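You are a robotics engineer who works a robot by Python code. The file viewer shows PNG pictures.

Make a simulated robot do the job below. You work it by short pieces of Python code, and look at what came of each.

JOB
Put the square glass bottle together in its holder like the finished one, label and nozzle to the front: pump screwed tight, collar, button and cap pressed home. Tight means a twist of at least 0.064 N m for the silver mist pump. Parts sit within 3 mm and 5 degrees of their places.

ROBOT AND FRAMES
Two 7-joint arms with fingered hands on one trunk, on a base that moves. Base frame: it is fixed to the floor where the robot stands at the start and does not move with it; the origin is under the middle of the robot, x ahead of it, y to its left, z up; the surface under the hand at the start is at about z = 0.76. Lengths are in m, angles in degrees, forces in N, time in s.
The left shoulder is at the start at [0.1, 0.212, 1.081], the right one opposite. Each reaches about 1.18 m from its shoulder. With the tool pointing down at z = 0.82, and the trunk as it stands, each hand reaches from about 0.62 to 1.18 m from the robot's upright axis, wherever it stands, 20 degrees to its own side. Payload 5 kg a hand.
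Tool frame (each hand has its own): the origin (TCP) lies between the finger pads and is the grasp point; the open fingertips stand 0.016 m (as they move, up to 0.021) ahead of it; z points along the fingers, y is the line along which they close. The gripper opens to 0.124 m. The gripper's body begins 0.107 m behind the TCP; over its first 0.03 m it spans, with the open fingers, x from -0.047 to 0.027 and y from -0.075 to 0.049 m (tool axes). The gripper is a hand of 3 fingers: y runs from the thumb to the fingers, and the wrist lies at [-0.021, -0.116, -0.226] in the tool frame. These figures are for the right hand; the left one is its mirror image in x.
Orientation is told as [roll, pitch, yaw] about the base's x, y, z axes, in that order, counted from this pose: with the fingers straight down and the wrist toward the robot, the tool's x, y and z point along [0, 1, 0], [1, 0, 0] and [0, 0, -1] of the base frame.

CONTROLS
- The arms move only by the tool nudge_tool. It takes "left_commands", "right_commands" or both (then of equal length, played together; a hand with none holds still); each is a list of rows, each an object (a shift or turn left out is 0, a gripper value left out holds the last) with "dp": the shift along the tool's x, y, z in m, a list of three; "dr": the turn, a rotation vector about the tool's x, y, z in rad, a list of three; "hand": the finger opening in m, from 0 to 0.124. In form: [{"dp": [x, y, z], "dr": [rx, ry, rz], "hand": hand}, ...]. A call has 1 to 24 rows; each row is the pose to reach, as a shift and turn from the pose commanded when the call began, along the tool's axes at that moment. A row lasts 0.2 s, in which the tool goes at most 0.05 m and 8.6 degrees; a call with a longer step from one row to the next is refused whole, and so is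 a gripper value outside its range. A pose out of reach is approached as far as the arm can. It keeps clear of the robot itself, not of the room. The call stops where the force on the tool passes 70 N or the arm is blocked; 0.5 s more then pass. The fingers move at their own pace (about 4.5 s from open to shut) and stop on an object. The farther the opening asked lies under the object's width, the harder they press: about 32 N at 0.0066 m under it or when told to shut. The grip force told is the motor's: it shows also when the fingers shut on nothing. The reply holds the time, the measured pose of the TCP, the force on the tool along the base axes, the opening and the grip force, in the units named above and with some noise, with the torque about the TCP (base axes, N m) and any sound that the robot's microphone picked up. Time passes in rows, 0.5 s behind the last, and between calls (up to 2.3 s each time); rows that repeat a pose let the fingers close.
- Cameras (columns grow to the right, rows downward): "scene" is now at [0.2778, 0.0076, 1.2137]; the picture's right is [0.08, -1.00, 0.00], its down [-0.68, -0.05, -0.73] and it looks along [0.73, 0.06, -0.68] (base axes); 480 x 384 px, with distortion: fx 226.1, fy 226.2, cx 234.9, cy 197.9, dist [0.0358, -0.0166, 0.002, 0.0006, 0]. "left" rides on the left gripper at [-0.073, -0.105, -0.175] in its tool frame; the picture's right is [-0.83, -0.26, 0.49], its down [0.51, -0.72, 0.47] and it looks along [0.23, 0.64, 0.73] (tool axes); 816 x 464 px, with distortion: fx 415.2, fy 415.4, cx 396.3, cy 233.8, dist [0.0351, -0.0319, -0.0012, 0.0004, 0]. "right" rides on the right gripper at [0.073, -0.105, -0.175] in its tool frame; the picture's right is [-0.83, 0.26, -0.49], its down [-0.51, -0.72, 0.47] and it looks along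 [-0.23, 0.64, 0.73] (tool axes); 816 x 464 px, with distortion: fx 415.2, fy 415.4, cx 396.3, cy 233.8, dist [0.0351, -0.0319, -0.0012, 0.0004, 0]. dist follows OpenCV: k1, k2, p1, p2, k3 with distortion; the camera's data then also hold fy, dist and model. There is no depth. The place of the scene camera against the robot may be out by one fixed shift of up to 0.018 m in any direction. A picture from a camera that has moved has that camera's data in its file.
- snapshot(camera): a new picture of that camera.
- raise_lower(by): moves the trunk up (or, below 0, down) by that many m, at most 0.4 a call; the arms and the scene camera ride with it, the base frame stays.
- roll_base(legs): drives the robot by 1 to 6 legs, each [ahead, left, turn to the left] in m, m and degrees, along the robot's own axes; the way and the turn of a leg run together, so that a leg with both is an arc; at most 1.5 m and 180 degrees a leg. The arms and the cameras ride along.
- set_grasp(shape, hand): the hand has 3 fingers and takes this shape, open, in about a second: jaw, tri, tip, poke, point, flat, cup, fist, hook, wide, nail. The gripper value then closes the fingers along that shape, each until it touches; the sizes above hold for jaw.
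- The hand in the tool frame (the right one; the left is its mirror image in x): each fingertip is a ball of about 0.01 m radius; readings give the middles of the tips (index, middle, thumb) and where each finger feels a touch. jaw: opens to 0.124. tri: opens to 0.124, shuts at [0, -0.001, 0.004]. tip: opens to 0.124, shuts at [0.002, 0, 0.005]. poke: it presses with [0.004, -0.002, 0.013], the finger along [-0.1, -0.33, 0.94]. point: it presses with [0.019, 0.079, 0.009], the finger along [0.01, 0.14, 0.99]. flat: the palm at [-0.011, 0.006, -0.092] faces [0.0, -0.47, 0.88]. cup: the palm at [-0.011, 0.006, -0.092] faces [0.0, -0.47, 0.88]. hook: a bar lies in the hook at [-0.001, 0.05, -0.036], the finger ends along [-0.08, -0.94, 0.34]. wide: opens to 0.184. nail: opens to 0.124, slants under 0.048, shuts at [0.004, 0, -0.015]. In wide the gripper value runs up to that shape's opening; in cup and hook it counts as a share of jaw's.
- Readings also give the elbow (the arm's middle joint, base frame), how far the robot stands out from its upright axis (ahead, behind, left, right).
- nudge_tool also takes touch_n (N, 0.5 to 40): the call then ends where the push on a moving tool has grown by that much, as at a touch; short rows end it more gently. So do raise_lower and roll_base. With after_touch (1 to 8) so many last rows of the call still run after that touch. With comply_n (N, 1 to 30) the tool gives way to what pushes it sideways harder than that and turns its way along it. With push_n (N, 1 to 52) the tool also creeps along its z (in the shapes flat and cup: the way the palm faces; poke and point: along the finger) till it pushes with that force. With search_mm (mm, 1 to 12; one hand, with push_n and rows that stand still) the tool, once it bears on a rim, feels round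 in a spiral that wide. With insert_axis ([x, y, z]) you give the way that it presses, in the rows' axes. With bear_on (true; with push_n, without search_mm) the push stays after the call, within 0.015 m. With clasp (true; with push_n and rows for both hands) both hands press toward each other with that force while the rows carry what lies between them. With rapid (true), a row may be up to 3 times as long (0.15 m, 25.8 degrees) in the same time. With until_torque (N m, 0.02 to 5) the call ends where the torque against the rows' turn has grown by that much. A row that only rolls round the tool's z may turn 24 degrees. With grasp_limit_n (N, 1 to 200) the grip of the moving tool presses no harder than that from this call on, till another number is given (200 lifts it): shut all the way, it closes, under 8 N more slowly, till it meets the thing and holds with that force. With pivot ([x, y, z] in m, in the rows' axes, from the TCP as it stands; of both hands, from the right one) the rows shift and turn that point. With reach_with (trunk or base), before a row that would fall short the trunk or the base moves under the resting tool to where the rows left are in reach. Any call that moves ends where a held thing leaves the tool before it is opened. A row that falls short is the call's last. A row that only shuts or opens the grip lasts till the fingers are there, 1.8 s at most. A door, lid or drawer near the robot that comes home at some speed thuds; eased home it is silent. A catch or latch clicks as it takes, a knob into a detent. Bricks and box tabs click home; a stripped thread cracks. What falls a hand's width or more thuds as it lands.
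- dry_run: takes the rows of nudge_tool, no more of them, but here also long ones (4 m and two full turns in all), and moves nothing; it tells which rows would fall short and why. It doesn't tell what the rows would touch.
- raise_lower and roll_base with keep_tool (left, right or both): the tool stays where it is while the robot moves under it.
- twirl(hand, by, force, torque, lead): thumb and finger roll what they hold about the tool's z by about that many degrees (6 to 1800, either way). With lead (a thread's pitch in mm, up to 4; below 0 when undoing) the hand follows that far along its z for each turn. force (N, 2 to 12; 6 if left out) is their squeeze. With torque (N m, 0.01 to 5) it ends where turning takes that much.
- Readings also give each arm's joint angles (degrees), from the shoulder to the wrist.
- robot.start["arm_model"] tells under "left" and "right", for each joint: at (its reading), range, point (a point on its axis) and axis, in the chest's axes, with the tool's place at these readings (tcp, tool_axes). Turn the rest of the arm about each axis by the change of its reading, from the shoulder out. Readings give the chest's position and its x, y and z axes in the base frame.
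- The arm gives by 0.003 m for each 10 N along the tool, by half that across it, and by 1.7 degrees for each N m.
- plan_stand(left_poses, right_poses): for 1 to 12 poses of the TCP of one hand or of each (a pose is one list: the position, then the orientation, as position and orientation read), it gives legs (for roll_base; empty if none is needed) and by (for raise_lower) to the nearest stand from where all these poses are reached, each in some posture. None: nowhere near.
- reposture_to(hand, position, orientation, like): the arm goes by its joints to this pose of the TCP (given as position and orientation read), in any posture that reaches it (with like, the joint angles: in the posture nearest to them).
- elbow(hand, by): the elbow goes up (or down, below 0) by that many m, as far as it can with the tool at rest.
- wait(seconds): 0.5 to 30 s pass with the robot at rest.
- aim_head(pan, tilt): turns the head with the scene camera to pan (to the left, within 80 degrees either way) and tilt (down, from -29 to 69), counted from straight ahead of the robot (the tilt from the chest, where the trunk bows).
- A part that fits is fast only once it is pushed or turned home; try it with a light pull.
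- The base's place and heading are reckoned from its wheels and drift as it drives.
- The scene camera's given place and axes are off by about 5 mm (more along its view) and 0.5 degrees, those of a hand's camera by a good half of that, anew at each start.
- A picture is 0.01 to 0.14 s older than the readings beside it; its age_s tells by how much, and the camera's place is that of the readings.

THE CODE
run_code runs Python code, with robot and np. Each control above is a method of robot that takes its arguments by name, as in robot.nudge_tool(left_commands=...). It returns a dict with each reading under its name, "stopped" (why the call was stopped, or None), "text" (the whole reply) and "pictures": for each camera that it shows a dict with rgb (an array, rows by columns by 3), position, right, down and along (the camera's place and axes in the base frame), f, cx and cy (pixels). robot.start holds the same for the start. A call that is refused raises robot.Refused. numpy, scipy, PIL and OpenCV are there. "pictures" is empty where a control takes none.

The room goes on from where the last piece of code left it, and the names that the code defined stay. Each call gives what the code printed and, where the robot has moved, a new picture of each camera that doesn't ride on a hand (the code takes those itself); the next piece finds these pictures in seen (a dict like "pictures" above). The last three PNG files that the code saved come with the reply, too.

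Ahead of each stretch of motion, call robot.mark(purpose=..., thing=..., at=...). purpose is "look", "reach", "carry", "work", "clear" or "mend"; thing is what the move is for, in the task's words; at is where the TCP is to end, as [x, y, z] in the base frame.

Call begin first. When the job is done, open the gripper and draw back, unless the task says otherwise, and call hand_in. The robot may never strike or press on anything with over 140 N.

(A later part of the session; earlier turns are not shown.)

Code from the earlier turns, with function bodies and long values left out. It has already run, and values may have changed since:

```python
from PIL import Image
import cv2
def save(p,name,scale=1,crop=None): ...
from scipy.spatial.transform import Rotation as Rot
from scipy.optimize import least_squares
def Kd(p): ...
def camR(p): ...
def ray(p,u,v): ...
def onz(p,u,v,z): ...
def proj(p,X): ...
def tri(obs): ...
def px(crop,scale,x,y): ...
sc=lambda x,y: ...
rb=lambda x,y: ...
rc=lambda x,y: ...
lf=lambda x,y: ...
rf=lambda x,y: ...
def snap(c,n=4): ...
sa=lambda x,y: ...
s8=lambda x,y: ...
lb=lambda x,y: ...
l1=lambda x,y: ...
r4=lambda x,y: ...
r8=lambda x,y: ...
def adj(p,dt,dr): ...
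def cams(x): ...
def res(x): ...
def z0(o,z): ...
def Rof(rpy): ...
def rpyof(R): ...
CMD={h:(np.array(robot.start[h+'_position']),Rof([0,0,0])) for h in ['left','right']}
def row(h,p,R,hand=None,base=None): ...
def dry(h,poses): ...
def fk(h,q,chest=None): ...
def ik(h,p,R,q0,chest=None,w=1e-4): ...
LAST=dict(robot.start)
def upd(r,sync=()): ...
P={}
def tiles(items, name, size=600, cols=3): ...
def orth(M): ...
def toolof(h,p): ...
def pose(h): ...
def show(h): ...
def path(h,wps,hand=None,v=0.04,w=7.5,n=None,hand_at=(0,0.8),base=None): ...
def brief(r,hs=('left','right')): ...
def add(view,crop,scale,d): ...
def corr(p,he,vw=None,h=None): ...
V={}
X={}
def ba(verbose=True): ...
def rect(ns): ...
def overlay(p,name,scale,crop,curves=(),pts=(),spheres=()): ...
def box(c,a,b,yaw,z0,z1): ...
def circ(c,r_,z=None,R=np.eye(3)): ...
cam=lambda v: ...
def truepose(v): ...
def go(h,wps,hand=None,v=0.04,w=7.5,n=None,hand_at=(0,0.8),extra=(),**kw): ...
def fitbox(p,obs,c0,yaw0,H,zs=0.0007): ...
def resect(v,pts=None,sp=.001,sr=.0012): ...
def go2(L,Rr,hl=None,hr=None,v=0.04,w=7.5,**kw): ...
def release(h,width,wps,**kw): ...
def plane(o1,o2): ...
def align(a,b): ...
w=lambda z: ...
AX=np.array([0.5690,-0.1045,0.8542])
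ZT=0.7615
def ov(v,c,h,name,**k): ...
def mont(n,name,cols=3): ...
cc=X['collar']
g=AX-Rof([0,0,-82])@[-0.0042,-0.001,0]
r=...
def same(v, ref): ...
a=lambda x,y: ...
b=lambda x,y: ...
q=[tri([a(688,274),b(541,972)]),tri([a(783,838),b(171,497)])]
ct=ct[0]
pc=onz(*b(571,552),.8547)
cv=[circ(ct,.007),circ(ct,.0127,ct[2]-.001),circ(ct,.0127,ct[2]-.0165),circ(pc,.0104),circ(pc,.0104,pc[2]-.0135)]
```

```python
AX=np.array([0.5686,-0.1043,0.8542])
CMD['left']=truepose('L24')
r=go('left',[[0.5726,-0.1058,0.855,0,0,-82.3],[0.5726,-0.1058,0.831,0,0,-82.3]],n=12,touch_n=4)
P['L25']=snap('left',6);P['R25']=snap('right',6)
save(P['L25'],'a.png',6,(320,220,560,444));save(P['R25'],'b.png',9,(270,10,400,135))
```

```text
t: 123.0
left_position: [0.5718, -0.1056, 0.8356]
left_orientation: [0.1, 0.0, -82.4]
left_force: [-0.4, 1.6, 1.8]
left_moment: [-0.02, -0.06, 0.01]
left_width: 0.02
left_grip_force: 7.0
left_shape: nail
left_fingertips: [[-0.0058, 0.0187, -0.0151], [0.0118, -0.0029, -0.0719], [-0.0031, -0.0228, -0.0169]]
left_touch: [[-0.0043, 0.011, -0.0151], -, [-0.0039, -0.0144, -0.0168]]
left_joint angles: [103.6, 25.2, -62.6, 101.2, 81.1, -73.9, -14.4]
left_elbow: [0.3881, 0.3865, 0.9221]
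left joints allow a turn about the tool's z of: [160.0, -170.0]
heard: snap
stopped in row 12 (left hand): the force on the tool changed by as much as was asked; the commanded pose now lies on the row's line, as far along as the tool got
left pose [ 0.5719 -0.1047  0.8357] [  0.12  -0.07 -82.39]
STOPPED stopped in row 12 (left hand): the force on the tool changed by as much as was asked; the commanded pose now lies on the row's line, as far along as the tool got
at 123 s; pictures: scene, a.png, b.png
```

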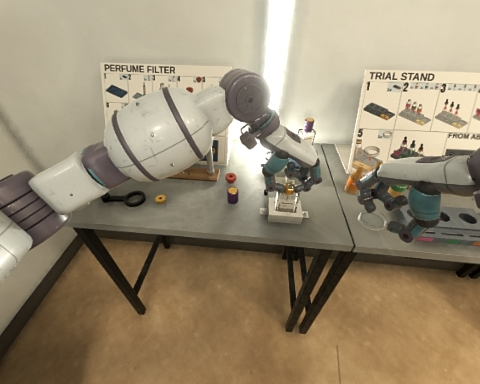

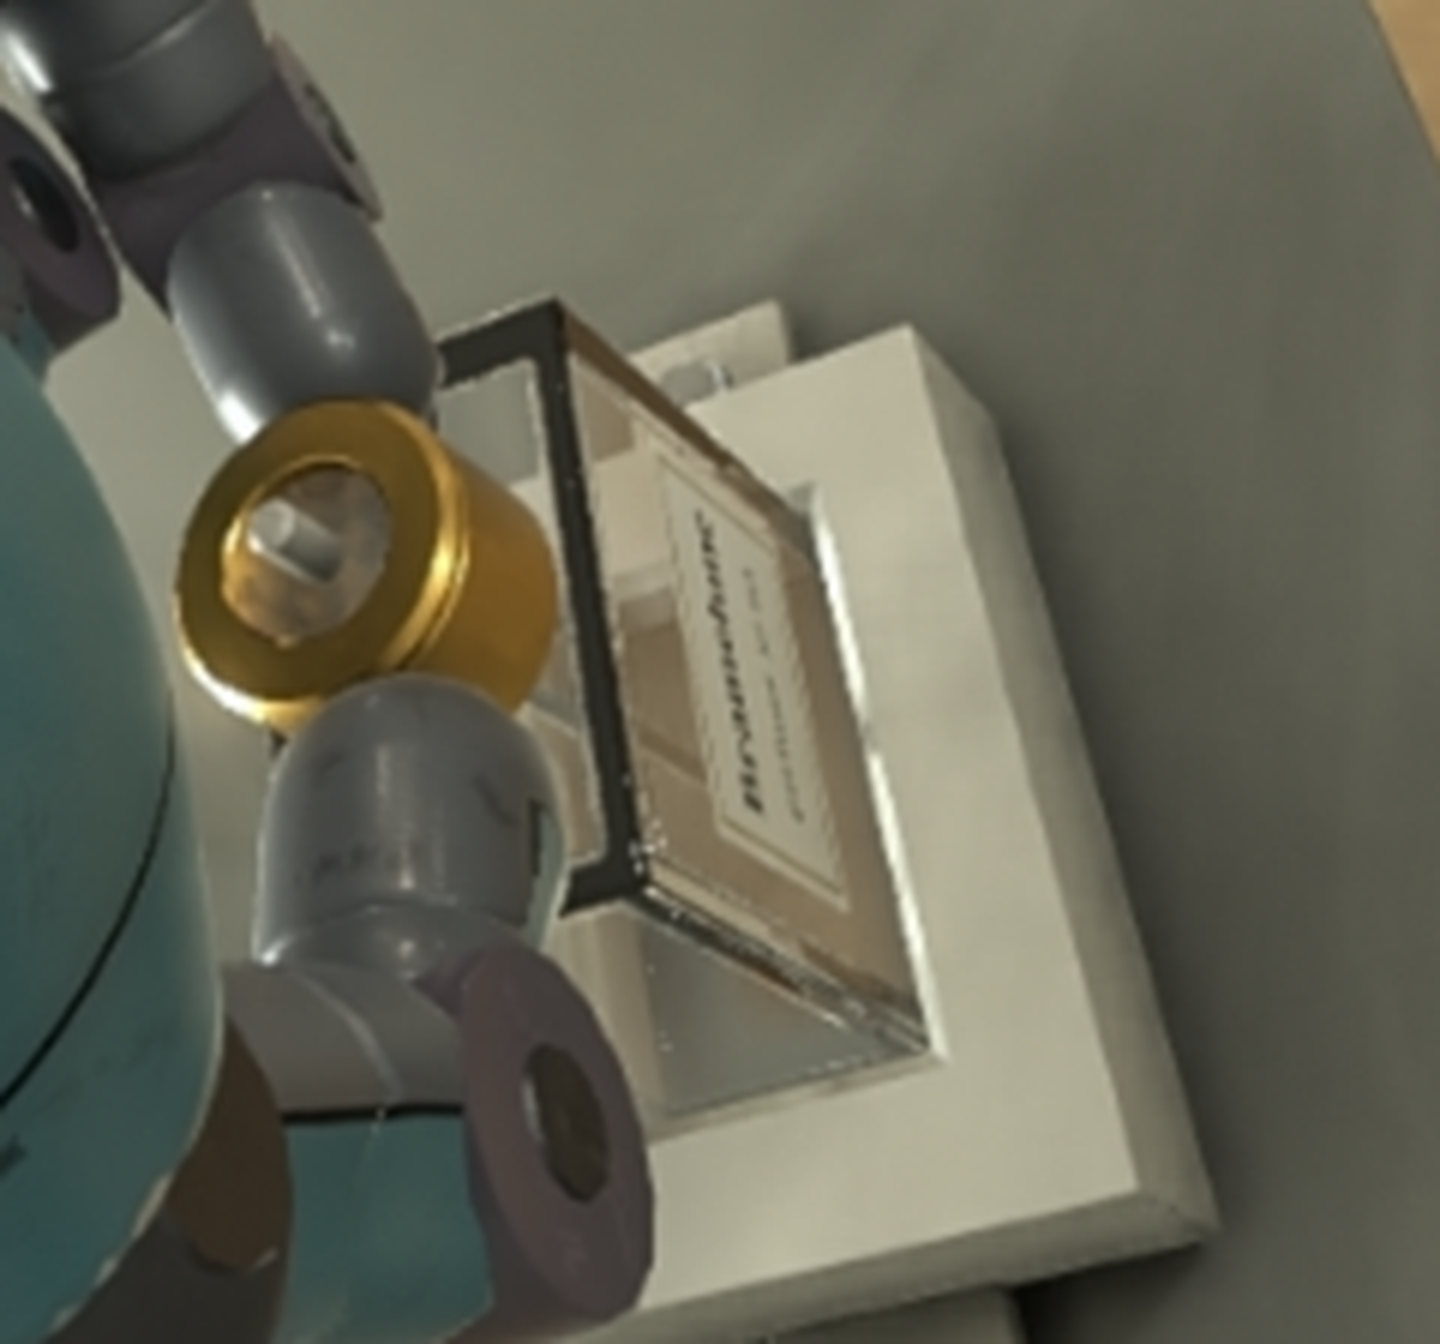

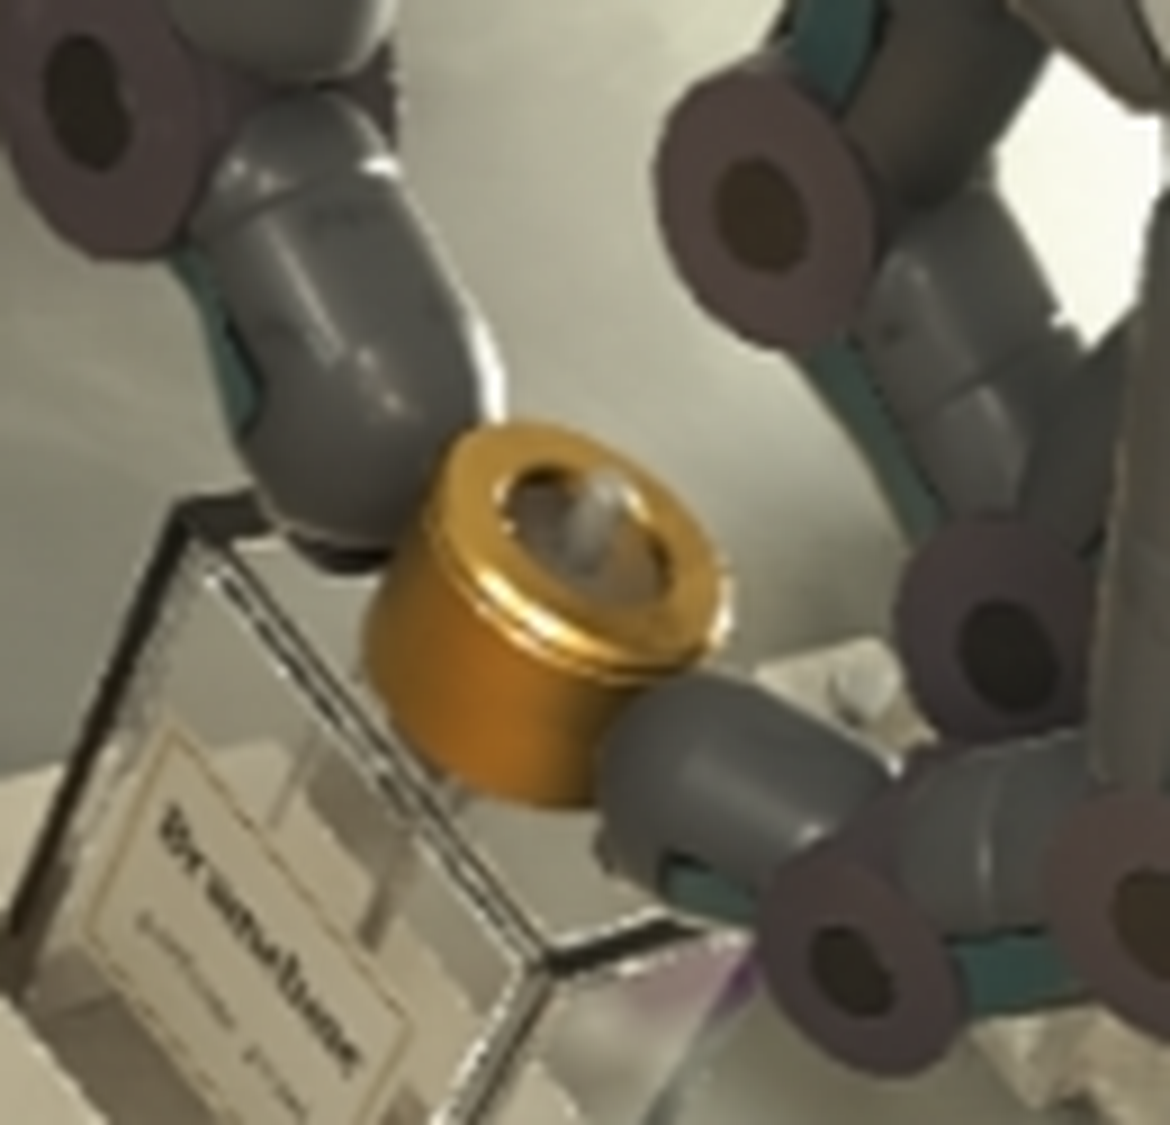

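```python
robot.mark(purpose='work',thing='collar',at=[0.572,-0.105,0.834])
r=robot.nudge_tool(left_commands=[{'hand':0.0}]*7,push_n=14,grasp_limit_n=16);upd(r);brief(r,['left']);show('left')
P['L26']=snap('left',6);P['R26']=snap('right',6)
save(P['L26'],'a.png',6,(320,220,560,444));save(P['R26'],'b.png',9,(270,10,400,135))
```

```text
t: 124.6
left_position: [0.5722, -0.1065, 0.8322]
left_orientation: [0.1, -0.3, -82.3]
left_force: [1.3, 1.3, 13.2]
left_mean force: [0.87, 1.33, 11.39]
left_moment: [-0.04, 0.03, 0.0]
left_width: 0.0207
left_grip_force: 16.1
left_shape: nail
left_fingertips: [[-0.0063, 0.0179, -0.0164], [0.0118, -0.0029, -0.0719], [-0.0031, -0.0228, -0.0169]]
left_touch: [[-0.0037, 0.0104, -0.0107], -, [-0.0044, -0.0163, -0.0147]]
left_joint angles: [103.3, 25.2, -62.5, 101.1, 80.9, -73.6, -14.6]
left_elbow: [0.3879, 0.3872, 0.9192]
left joints allow a turn about the tool's z of: [160.0, -170.0]
left pose [ 0.572  -0.1065  0.8334] [  0.07  -0.43 -82.37]
at 125 s; pictures: scene, a.png, b.png
```

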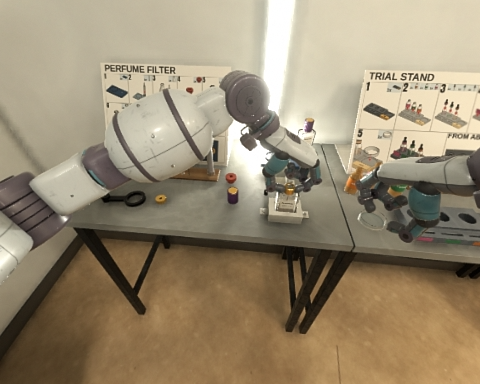

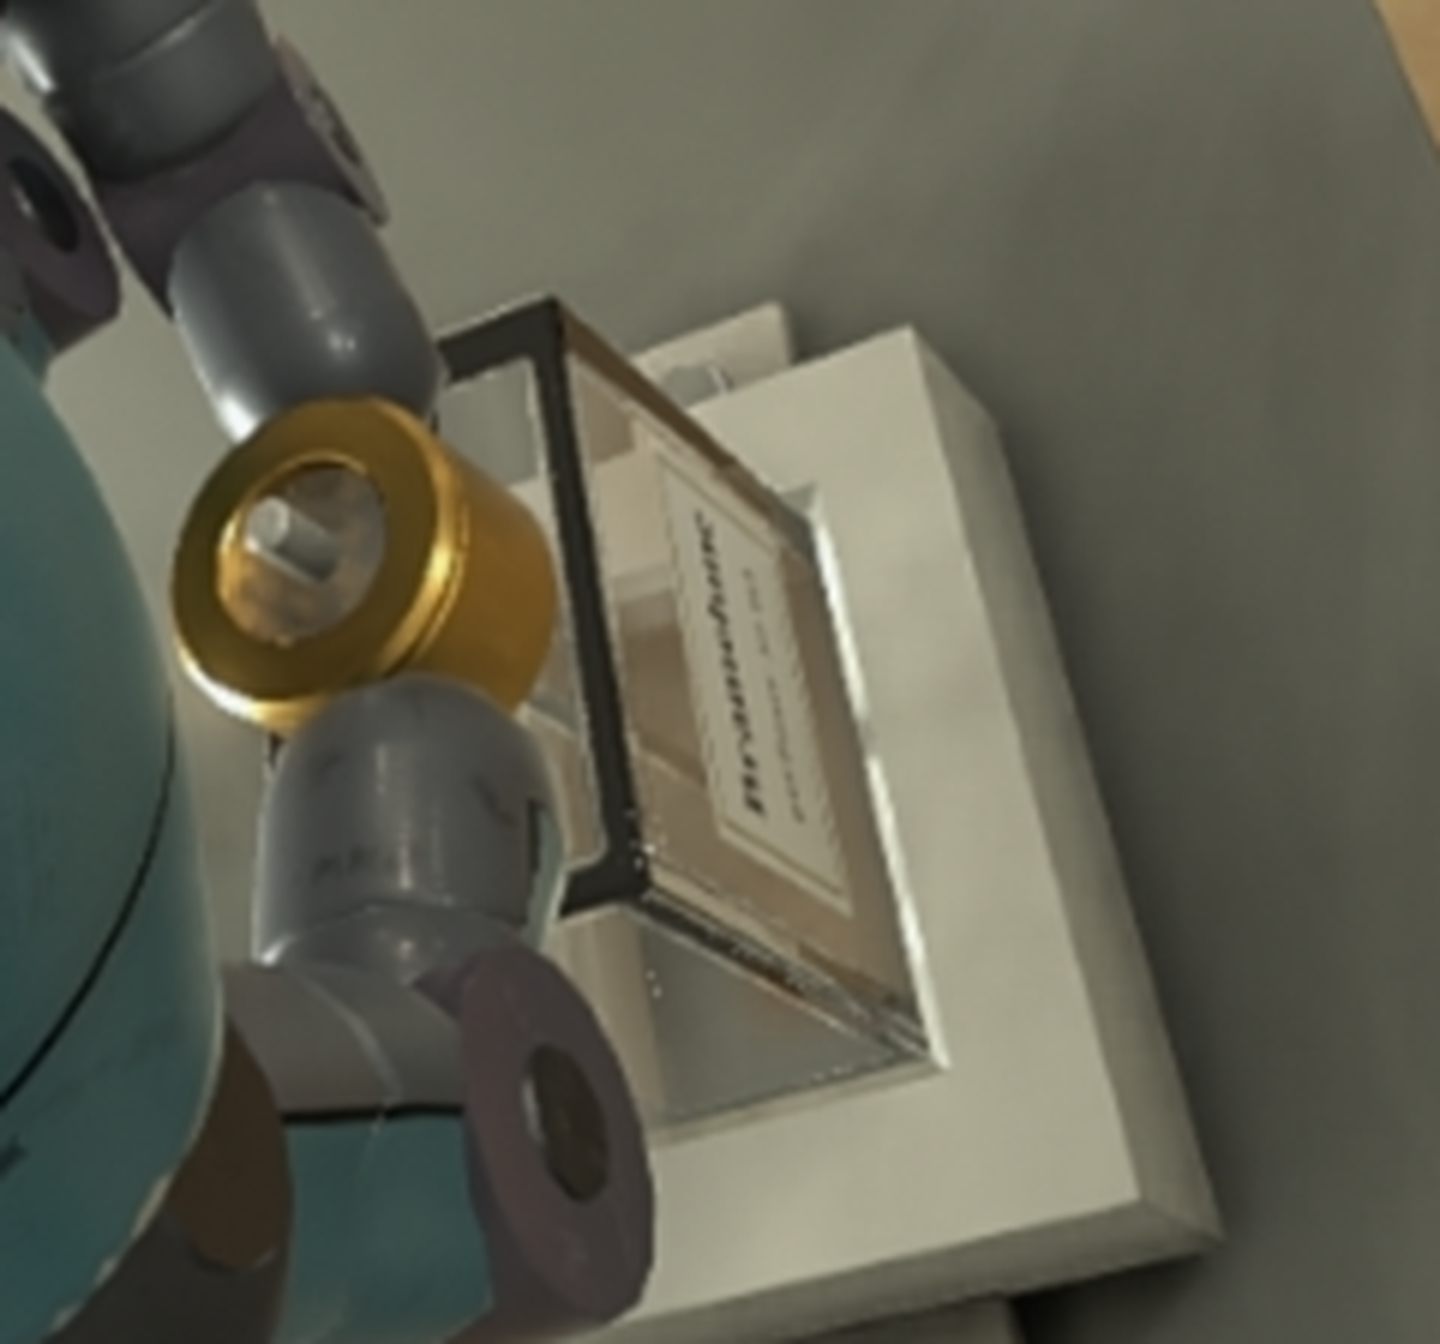

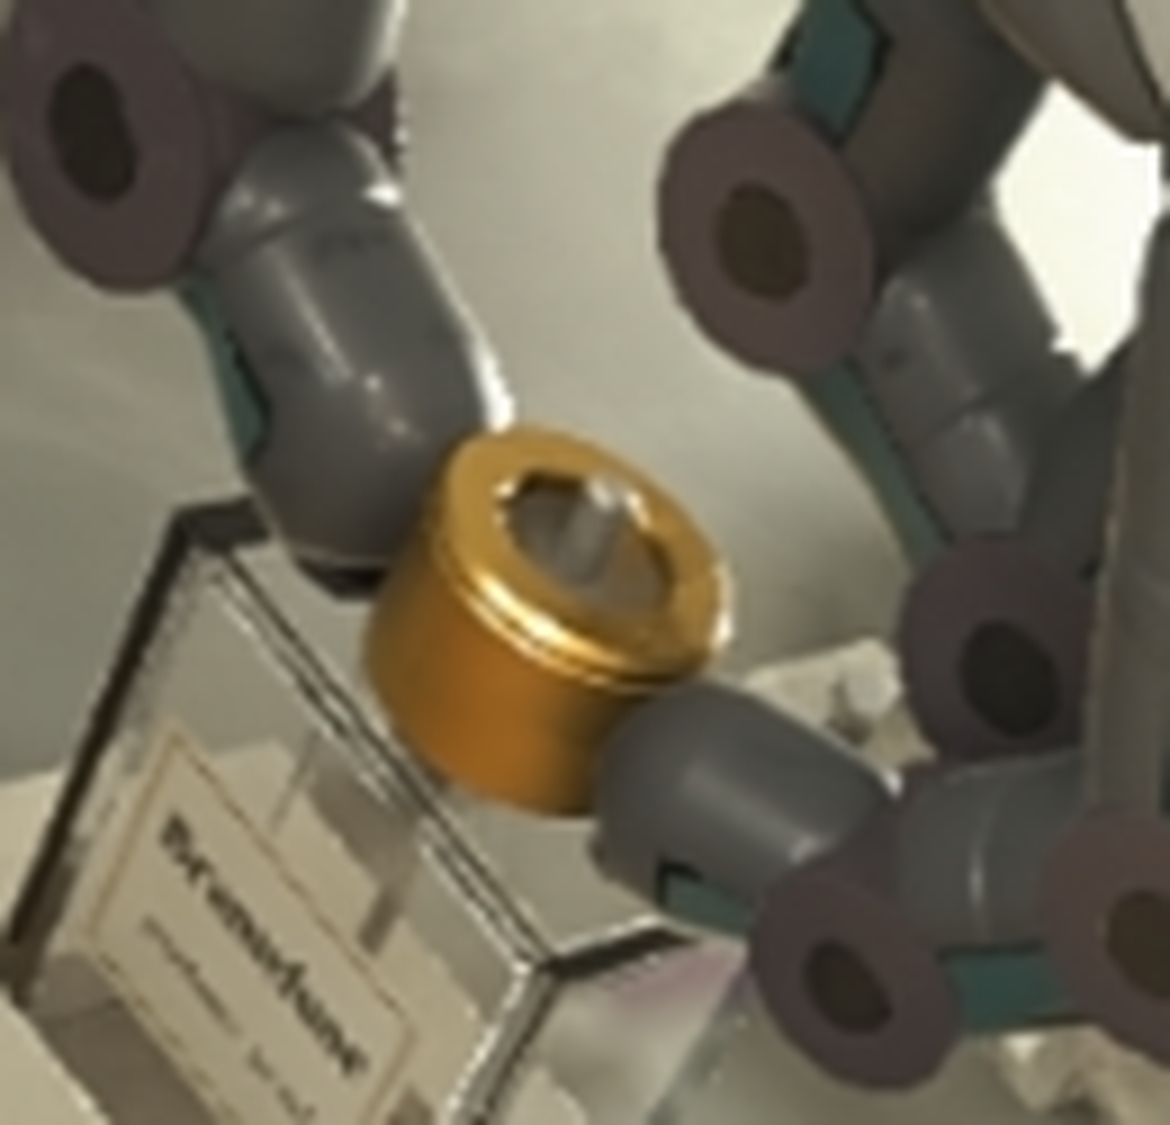

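```python
r=robot.nudge_tool(left_commands=[{'dp':[0,0,-d]} for d in [.0025,.005,.007,.007,.007]],grasp_limit_n=10);upd(r);brief(r,['left']);show('left')
P['R27']=snap('right',6);save(P['R27'],'b.png',9,(270,10,400,135))
```

```text
t: 125.7
left_position: [0.5728, -0.106, 0.8336]
left_orientation: [0.0, -0.1, -82.4]
left_force: [-0.5, -0.3, 2.2]
left_mean force: [-0.15, 0.26, 3.18]
left_moment: [-0.01, 0.01, -0.02]
left_width: 0.0203
left_grip_force: 9.9
left_shape: nail
left_fingertips: [[-0.0053, 0.0177, -0.0147], [0.0118, -0.0029, -0.0719], [-0.0031, -0.0228, -0.0169]]
left_touch: [[-0.0041, 0.0111, -0.0119], -, [-0.004, -0.0146, -0.0167]]
left_joint angles: [103.4, 25.1, -62.5, 101.1, 81.0, -73.9, -14.5]
left_elbow: [0.387, 0.3869, 0.9228]
left joints allow a turn about the tool's z of: [160.0, -170.0]
left pose [ 0.5727 -0.105   0.835 ] [  0.09  -0.13 -82.32]
at 126 s; pictures: scene, b.png
```

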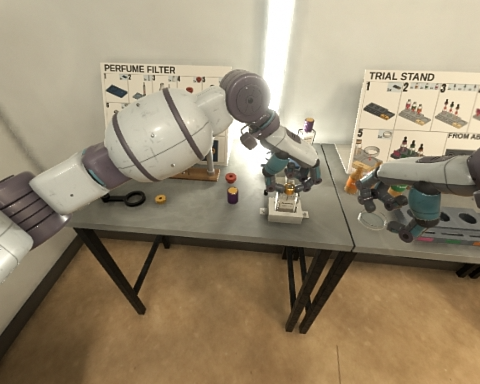

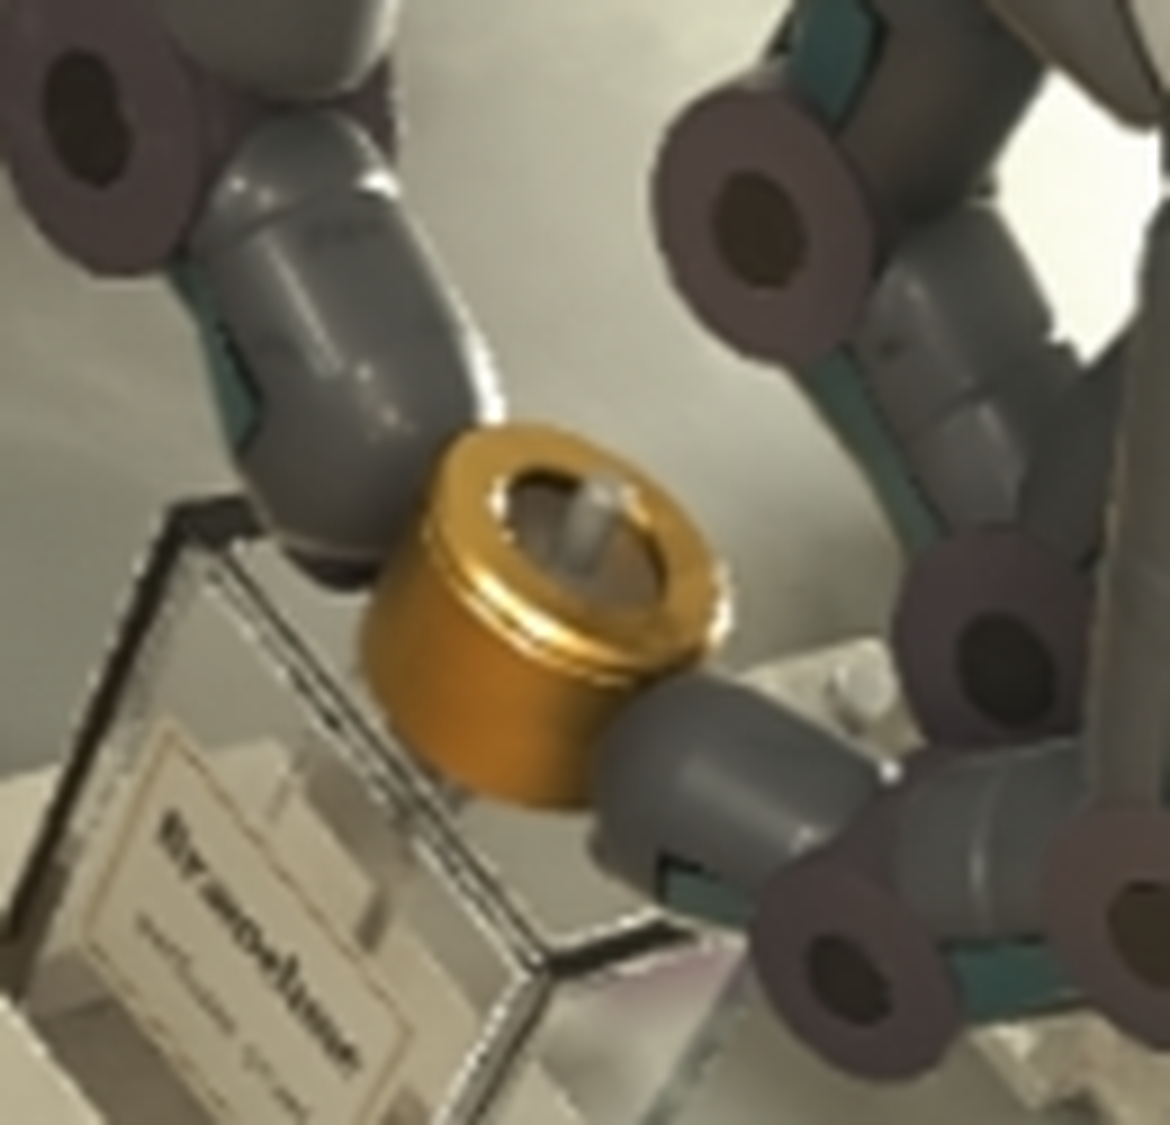

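```python
r=robot.nudge_tool(left_commands=[{'dp':[0,0,-d]} for d in [.0025,.005,.005,.005]]);upd(r);brief(r,['left']);show('left')
P['R28']=snap('right',6);save(P['R28'],'b.png',9,(270,10,400,135))
```

```text
t: 126.6
left_position: [0.5726, -0.1059, 0.8371]
left_orientation: [0.0, -0.1, -82.4]
left_force: [-0.1, 1.5, -0.9]
left_mean force: [-0.19, -0.06, -1.41]
left_moment: [0.02, -0.05, 0.03]
left_width: 0.0198
left_grip_force: 9.6
left_shape: nail
left_fingertips: [[-0.0053, 0.0177, -0.0147], [0.0118, -0.0029, -0.0719], [-0.0026, -0.0234, -0.0161]]
left_touch: [[-0.0038, 0.0102, -0.0146], -, [-0.0038, -0.0144, -0.0156]]
left_joint angles: [103.6, 25.0, -62.4, 101.1, 81.0, -74.2, -14.3]
left_elbow: [0.3912, 0.3873, 0.9207]
left joints allow a turn about the tool's z of: [160.0, -170.0]
left pose [ 0.5718 -0.1065  0.8369] [  0.12  -0.14 -82.43]
at 127 s; pictures: scene, b.png
```

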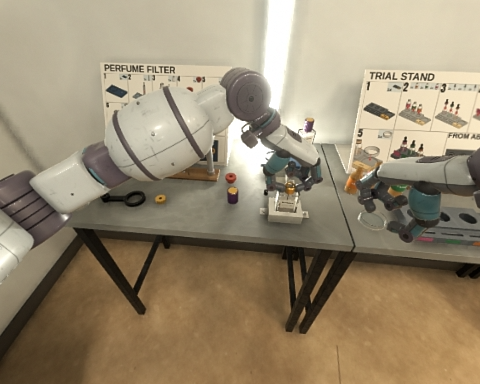

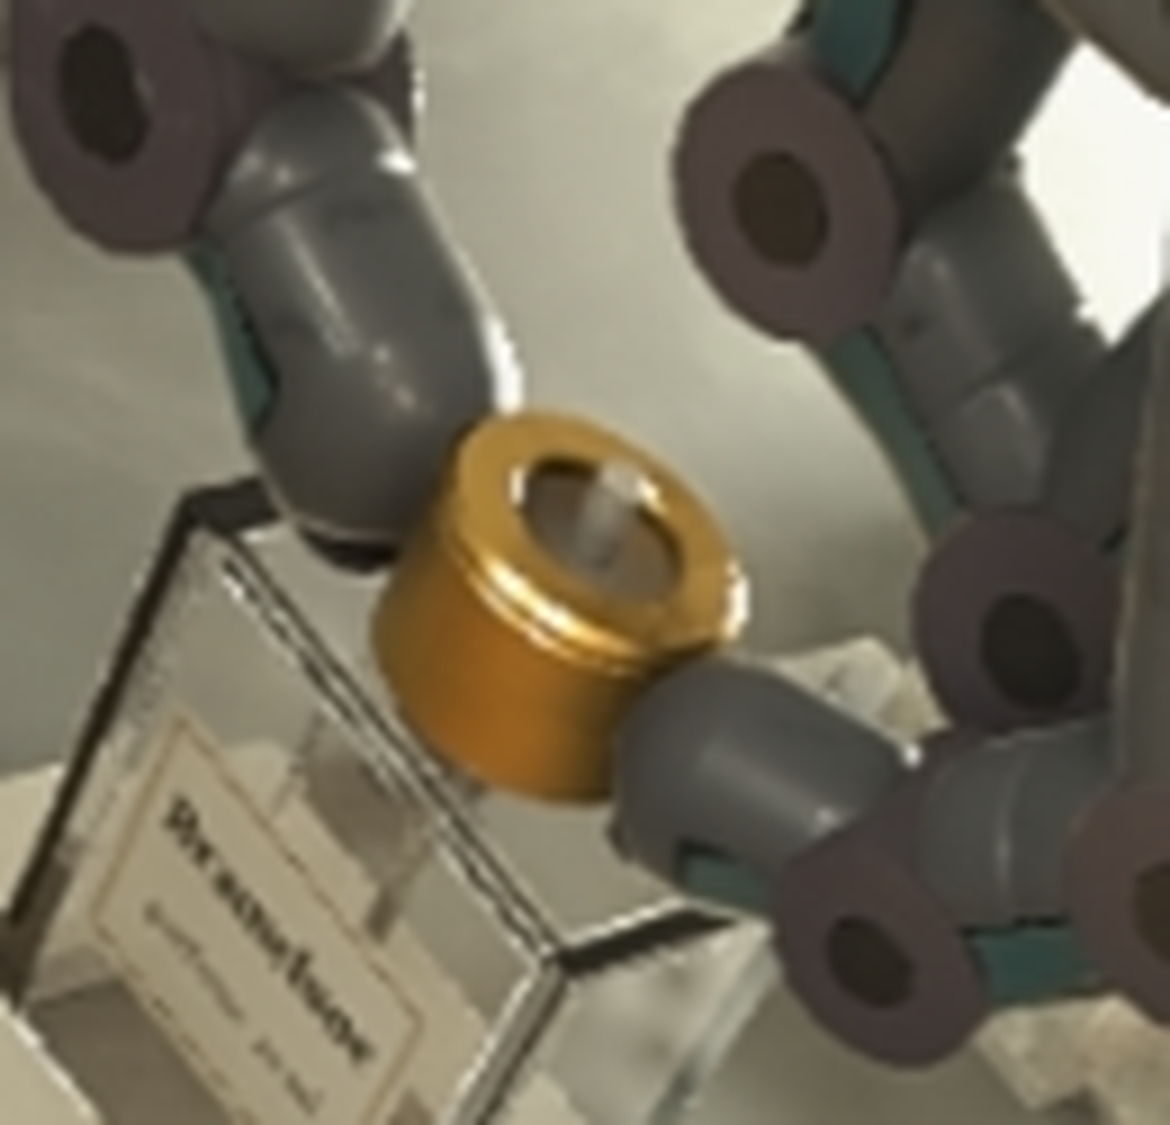

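```python
from scipy.ndimage import gaussian_filter
def rend(p,pts,u0,v0,n,off,sig,SS=8):
    q=(proj(p,pts)+off-[u0,v0]+.5)*SS-.5
    hull=cv2.convexHull(q.astype(np.float32))[:,0]
    yy,xx=np.mgrid[:n*2,:n*2];G=np.stack([(xx+.5)*SS/2-.5,(yy+.5)*SS/2-.5],-1)
    e=np.roll(hull,-1,0)-hull;l=np.linalg.norm(e,axis=1);k=l>1e-3;nn=np.c_[e[k,1],-e[k,0]]/l[k,None];h=hull[k]
    if ((hull.mean(0)-h)*nn).sum(1).mean()>0: nn=-nn
    d=(G@nn.T-(h*nn).sum(1)).max(-1)/(SS/2)
    m=np.clip(.5-d,0,1);return gaussian_filter(m,sig*2).reshape(n,2,n,2).mean((1,3))
def noz(c,phi,hz,rn,ro,R=np.eye(3),ri=.0059):
    f=np.radians(phi);a=np.array([np.cos(f),np.sin(f),0]);b_=np.array([-np.sin(f),np.cos(f),0]);t=np.linspace(0,2*np.pi,24,endpoint=False)[:,None]
    ring=rn*(np.cos(t)*b_+np.sin(t)*[0,0,1])+[0,0,-hz]
    return c+np.r_[ring+a*ro,ring+a*ri]@R.T
views=['R1','R8','R16','R17','R18','R20','L2'];cB=X['button'];D={}
for v in views:
    u,w=np.round(proj(V[v],cB-[0,0,.006])[0]).astype(int);n=36
    D[v]=(u-18,w-18,np.asarray(P[v]['rgb'],float)[w-18:w+18,u-18:u+18].mean(2))
yy,xx=np.mgrid[:36,:36]/18.-1
def model(x,ret=False):
    phi,hz,rn,ro,rb_,hb=x[:6];o=[];ims=[]
    for i,v in enumerate(views):
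        u0,v0,I=D[v];off=x[7+2*i:9+2*i]
        body=rend(V[v],np.r_[circ(cB,rb_/1e3-.0004),circ(cB,rb_/1e3,cB[2]-.0005),circ(cB,rb_/1e3,cB[2]-hb/1e3)],u0,v0,36,off,x[6])
        nz=rend(V[v],noz(cB,phi,hz/1e3,rn/1e3,ro/1e3,ri=min(ro,rb_)/1e3-.0002),u0,v0,36,off,x[6])
        bg=(1-body)*(1-nz);rr=xx**2+yy**2
        A=np.stack([bg,bg*xx,bg*yy,bg*rr,bg*xx*yy,bg*xx*rr,bg*yy*rr,body*(1-nz),nz],-1).reshape(-1,9)
        k=np.linalg.lstsq(A,I.ravel(),rcond=None)[0];o.append(A@k-I.ravel());ims.append(np.r_[I,(A@k).reshape(36,36)])
    return ims if ret else np.concatenate(o)
f=least_squares(model,np.r_[-118,4,2.2,6.6,6.35,12.5,.7,np.zeros(2*len(views))+.01],diff_step=1e-2,max_nfev=30,x_scale=np.r_[10,np.ones(6+2*len(views))])
print(f.x,np.sqrt(np.diag(np.linalg.pinv(f.jac.T@f.jac))*2*f.cost/len(f.fun))[:7]);BX=f.x[:7].copy()
im=np.concatenate(model(f.x,True),1);Image.fromarray(im.clip(0,255).astype(np.uint8)).resize((im.shape[1]*7,im.shape[0]*7),Image.BICUBIC).save('a.png')
```

```text
[-119.3243    4.1842    2.6829    6.6842    6.3311   14.7038    0.5384   -0.0952   -0.3873    0.2523   -0.1302    0.1569   -0.0358    0.3612
   -0.2096    0.4386   -0.4621    0.4878   -0.6429   -0.3891   -0.2529] [0.1795 0.052  0.0225 0.0285 0.008  0.0467 0.0105]
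at 127 s; pictures: a.png
```

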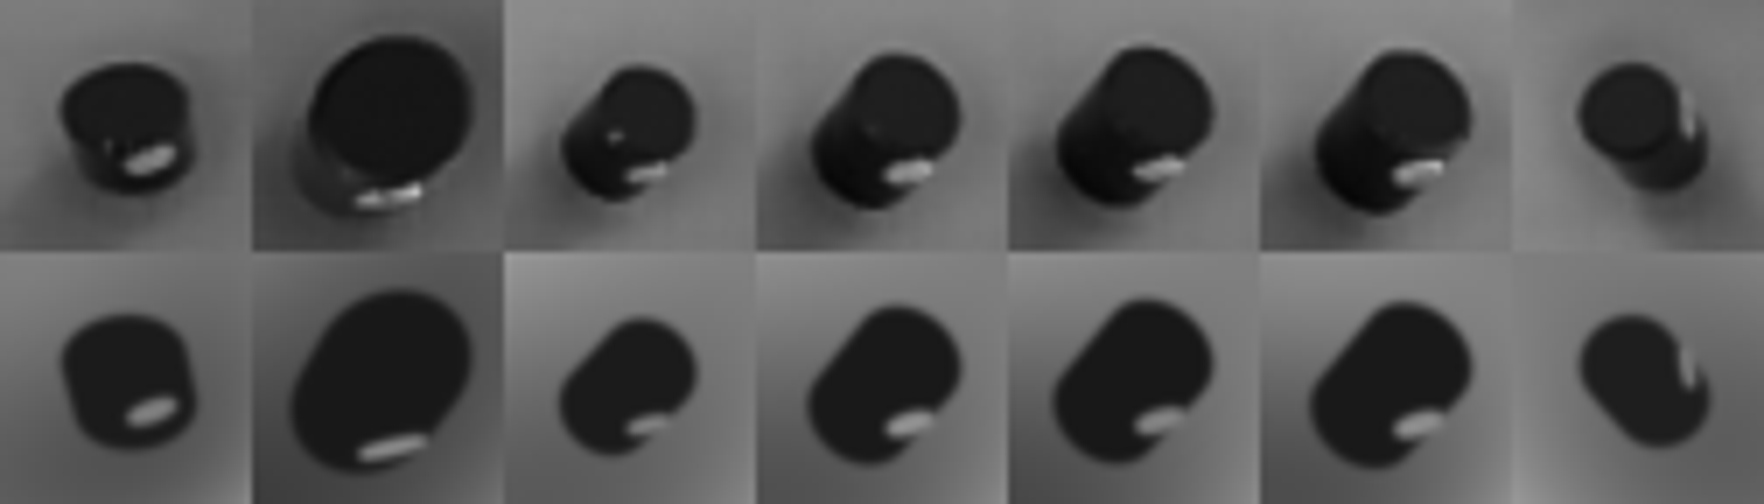

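```python
def RB(yaw,th=-4): return Rof([0,0,yaw])@Rot.from_euler('x',th,degrees=True).as_matrix()
def W(p,R,off=(0,0,0)): return [float(v) for v in np.r_[np.array(p)-R@np.array(off),rpyof(R)]]
cB=X['button'];GB=np.array([-0.004,-0.001,-0.0155])
print(W([cB[0],cB[1],0.771],RB(-102),GB),W([AX[0],AX[1],0.871],RB(-165),GB))
CMD['left']=(np.array([0.5723,-0.1060,0.8372]),Rof([0.05,-0.1,-82.4]))
dry('left',[W([cB[0],cB[1],0.87],RB(-102),GB),W([cB[0],cB[1],0.771],RB(-102),GB),W([cB[0],cB[1],0.87],RB(-102),GB),W([AX[0],AX[1],0.89],RB(-165),GB),W([AX[0],AX[1],0.871],RB(-165),GB)])
robot.mark(purpose='clear',thing='collar',at=[0.575,-0.104,0.865])
r=robot.nudge_tool(left_commands=[{'dp':[0,0,0.003]},{'dp':[0,0,0.003]},{'dp':[0,0,0.003],'hand':0.031}]);upd(r);print(r['left_position'],r['left_width'],r['left_force'],r.get('heard'))
CMD['left']=(CMD['left'][0]-[0,0,0.0025],CMD['left'][1])
w1=W([cB[0],cB[1],0.80],RB(-102),GB)
robot.mark(purpose='reach',thing='button',at=W([cB[0],cB[1],0.771],RB(-102),GB)[:3])
r=go('left',[[0.576,-0.105,0.864,0,0,-83],W([cB[0]-0.003,cB[1]-0.002,0.868],RB(-101),GB),w1],hand=0.023,v=0.025,hand_at=(0.4,1))
P['L29']=snap('left',6);save(P['L29'],'a.png',4,(240,110,600,464))
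P['R29']=snap('right',6);save(P['R29'],'b.png',6,(220,0,460,200))
```

```text
[0.6473279373309337, -0.06074266980951603, 0.7556075136947169, 0.0, -3.999999999999993, -101.99999999999997] [0.5676273198180118, -0.10870173359089781, 0.8556075136947169, 0.0, -3.99999999999998, -164.99999999999997]
every row is in reach
left fingertips at the last pose, as now bent (base frame): [[0.55, -0.108, 0.873], [0.579, -0.118, 0.927], [0.59, -0.099, 0.871]]
[0.5724, -0.1059, 0.8353] 0.0325 [0.9, 0.0, 0.1] None
t: 130.7
left_position: [0.6477, -0.0601, 0.7869]
left_orientation: [-0.3, -3.9, -101.7]
left_force: [0.5, -0.1, 0.1]
left_moment: [-0.01, 0.01, 0.0]
left_width: 0.0233
left_grip_force: 0.1
left_shape: nail
left_fingertips: [[-0.006, 0.0195, -0.0149], [0.0131, -0.0042, -0.0585], [-0.0031, -0.0219, -0.0177]]
left_joint angles: [100.8, 22.3, -58.6, 81.3, 94.9, -79.9, -51.6]
left_elbow: [0.3867, 0.3655, 0.9033]
left joints allow a turn about the tool's z of: [130.0, -210.0]
left pose [ 0.6469 -0.0593  0.7866] [  -0.23   -4.03 -101.73]
at 131 s; pictures: scene, a.png, b.png
```

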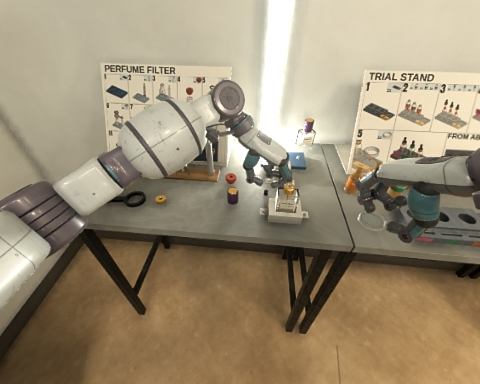

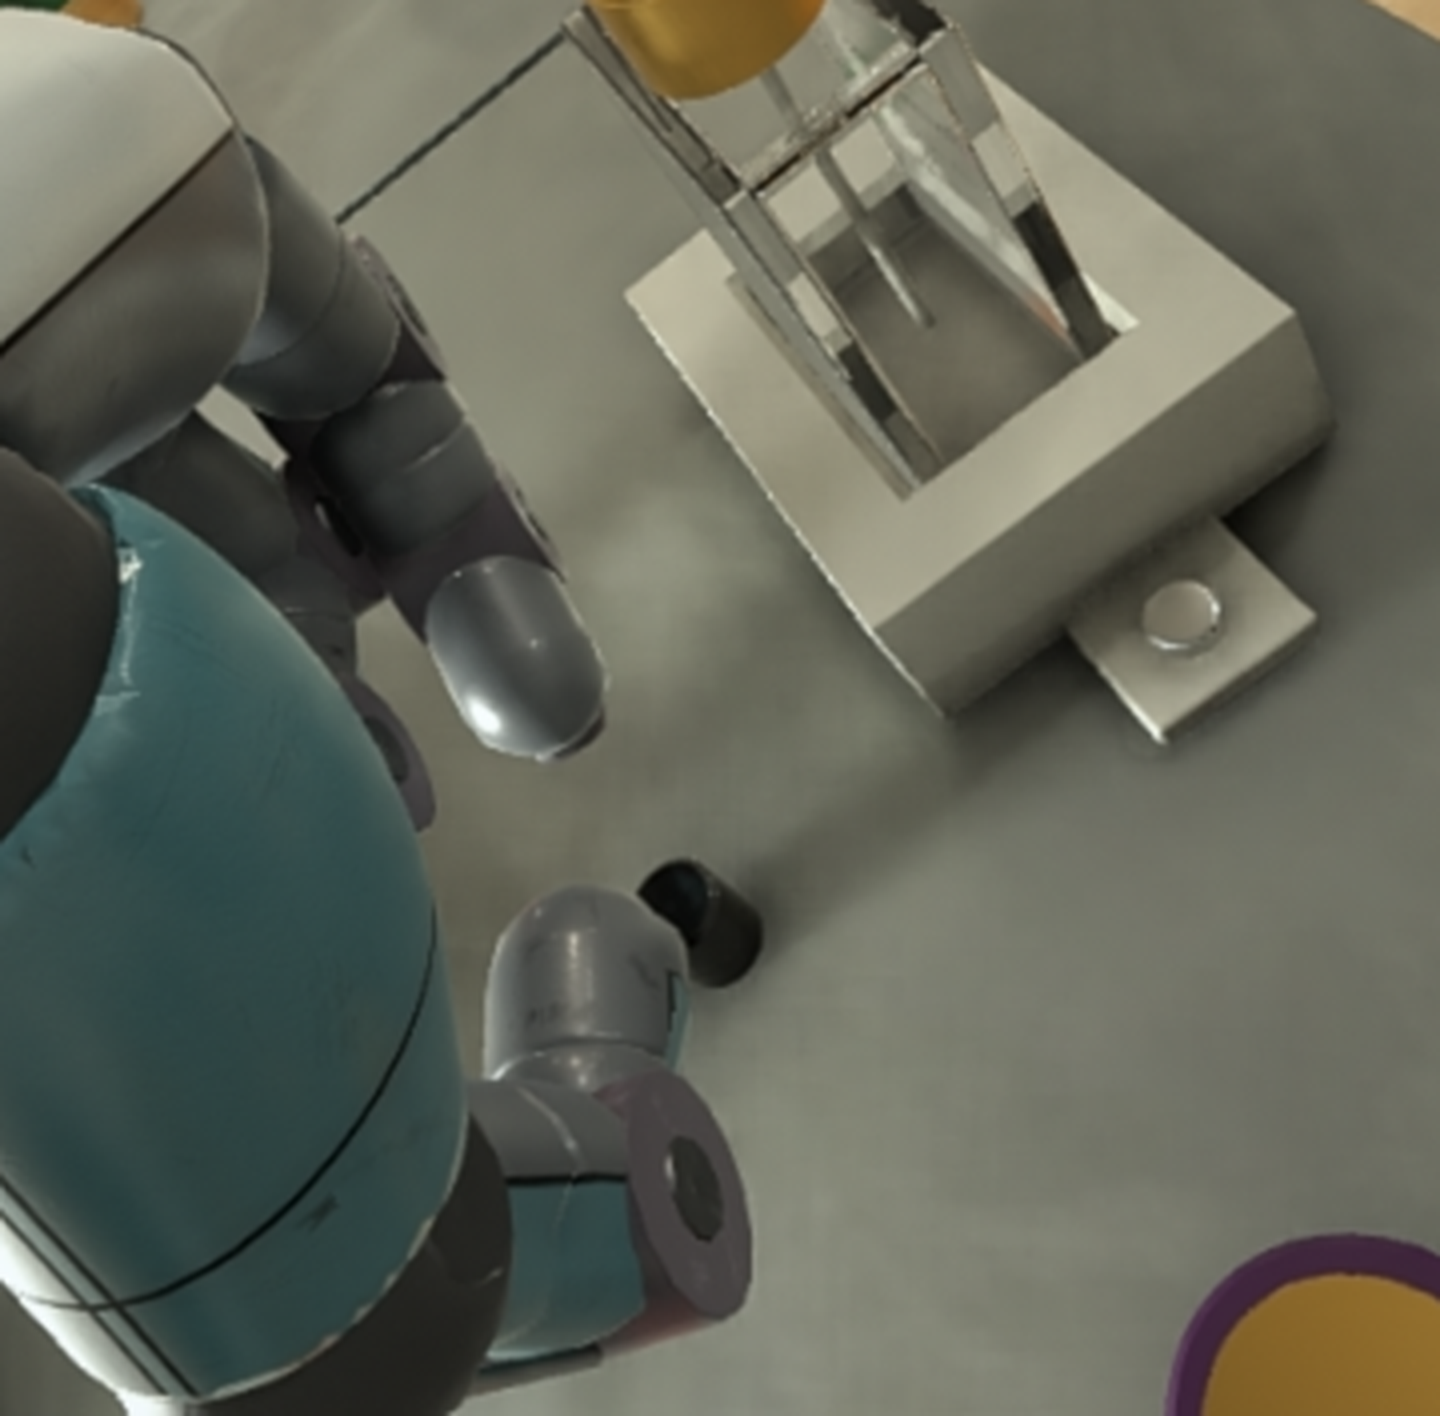

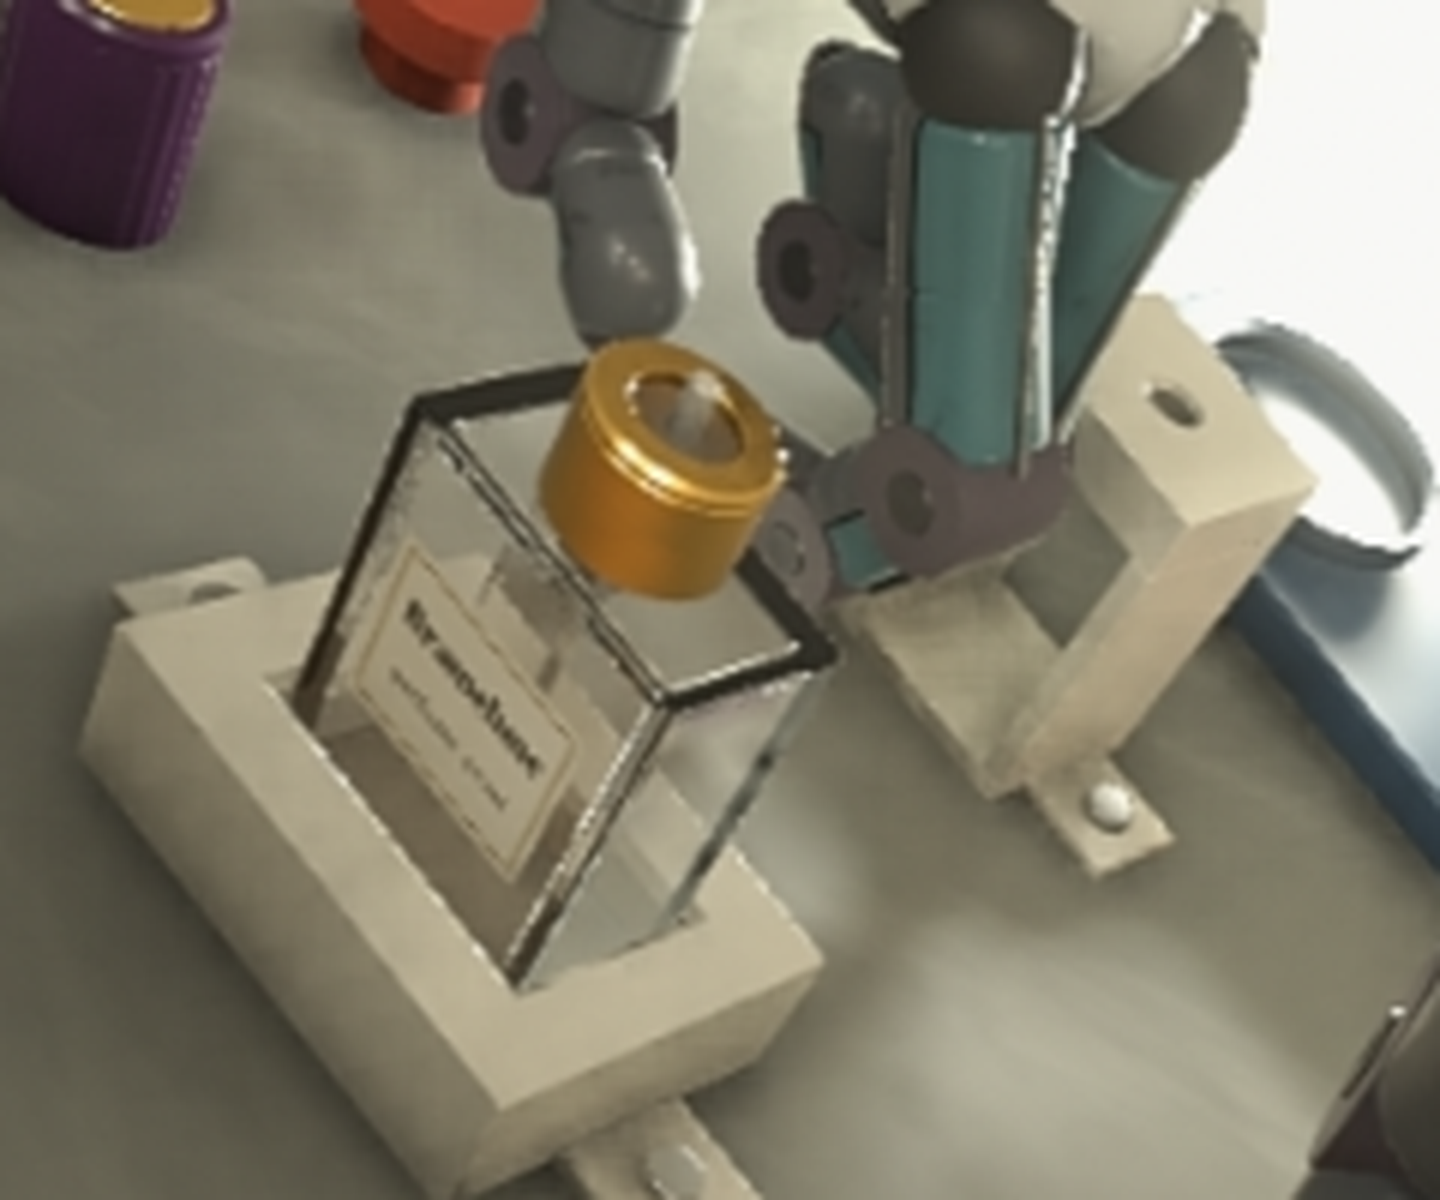

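```python
add('L29',(240,110),4,dict(hFR=(622,291),hFL=(874,630),hNL=(1297,311),pNL=(1141,323),pFL=(902,502),pFR=(722,278),ht4=(1319,614),ht3=(1157,737),hscrL=(1181,613)))
resect('L29');CMD['left']=truepose('L29')
GB=np.array([-0.0044,-0.0008,-0.0155])
r=go('left',[W([cB[0],cB[1],0.7745],RB(-102),GB)],n=5,touch_n=4)
if not r['stopped']:
    r=robot.nudge_tool(left_commands=[{}]*5,push_n=3);upd(r);brief(r,['left']);show('left')
P['L30']=snap('left',6)
T,RT=toolof('left',P['L30'])
overlay(cam('L30'),'a.png',5,(320,150,560,400),curves=[circ(cB,.0063),circ(cB,.0063,ZT)],spheres=[(T+RT@np.array(t),.009) for t in LAST['left_fingertips'][::2]])
```

```text
L29 corr [ 0.4 -1.4  0.2  1.5  1.   0.8] cost 26.3 [ 0.6473 -0.0607  0.7869] [  -0.3    -3.96 -101.68]
t: 132.3
left_position: [0.6488, -0.0599, 0.7581]
left_orientation: [0.3, -3.9, -101.8]
left_force: [0.1, 0.3, 0.4]
left_moment: [0.0, 0.01, 0.01]
left_width: 0.0234
left_grip_force: 0.1
left_shape: nail
left_fingertips: [[-0.0052, 0.0222, -0.0141], [0.0128, -0.0043, -0.057], [-0.0024, -0.0235, -0.0158]]
left_joint angles: [99.6, 22.5, -60.0, 80.8, 94.3, -77.8, -53.3]
left_elbow: [0.3822, 0.3674, 0.8915]
left joints allow a turn about the tool's z of: [130.0, -210.0]
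left pose [ 0.6483 -0.0582  0.7573] [   0.26   -3.93 -101.75]
t: 133.6
left_position: [0.6487, -0.0605, 0.7541]
left_orientation: [0.3, -3.8, -101.8]
left_force: [-0.9, 1.1, 3.3]
left_mean force: [0.04, 0.6, 1.83]
left_moment: [0.04, 0.01, 0.0]
left_width: 0.0238
left_grip_force: 0.1
left_shape: nail
left_fingertips: [[-0.0052, 0.0222, -0.0141], [0.0128, -0.0043, -0.057], [-0.0024, -0.0214, -0.0174]]
left_touch: [-, -, [-0.0029, -0.0224, -0.0062]]
left_joint angles: [99.5, 22.4, -60.0, 80.7, 94.1, -77.8, -53.5]
left_elbow: [0.3846, 0.3667, 0.889]
left joints allow a turn about the tool's z of: [130.0, -210.0]
left pose [ 0.6484 -0.0602  0.7557] [   0.37   -3.8  -101.78]
at 134 s; pictures: scene, a.png
```

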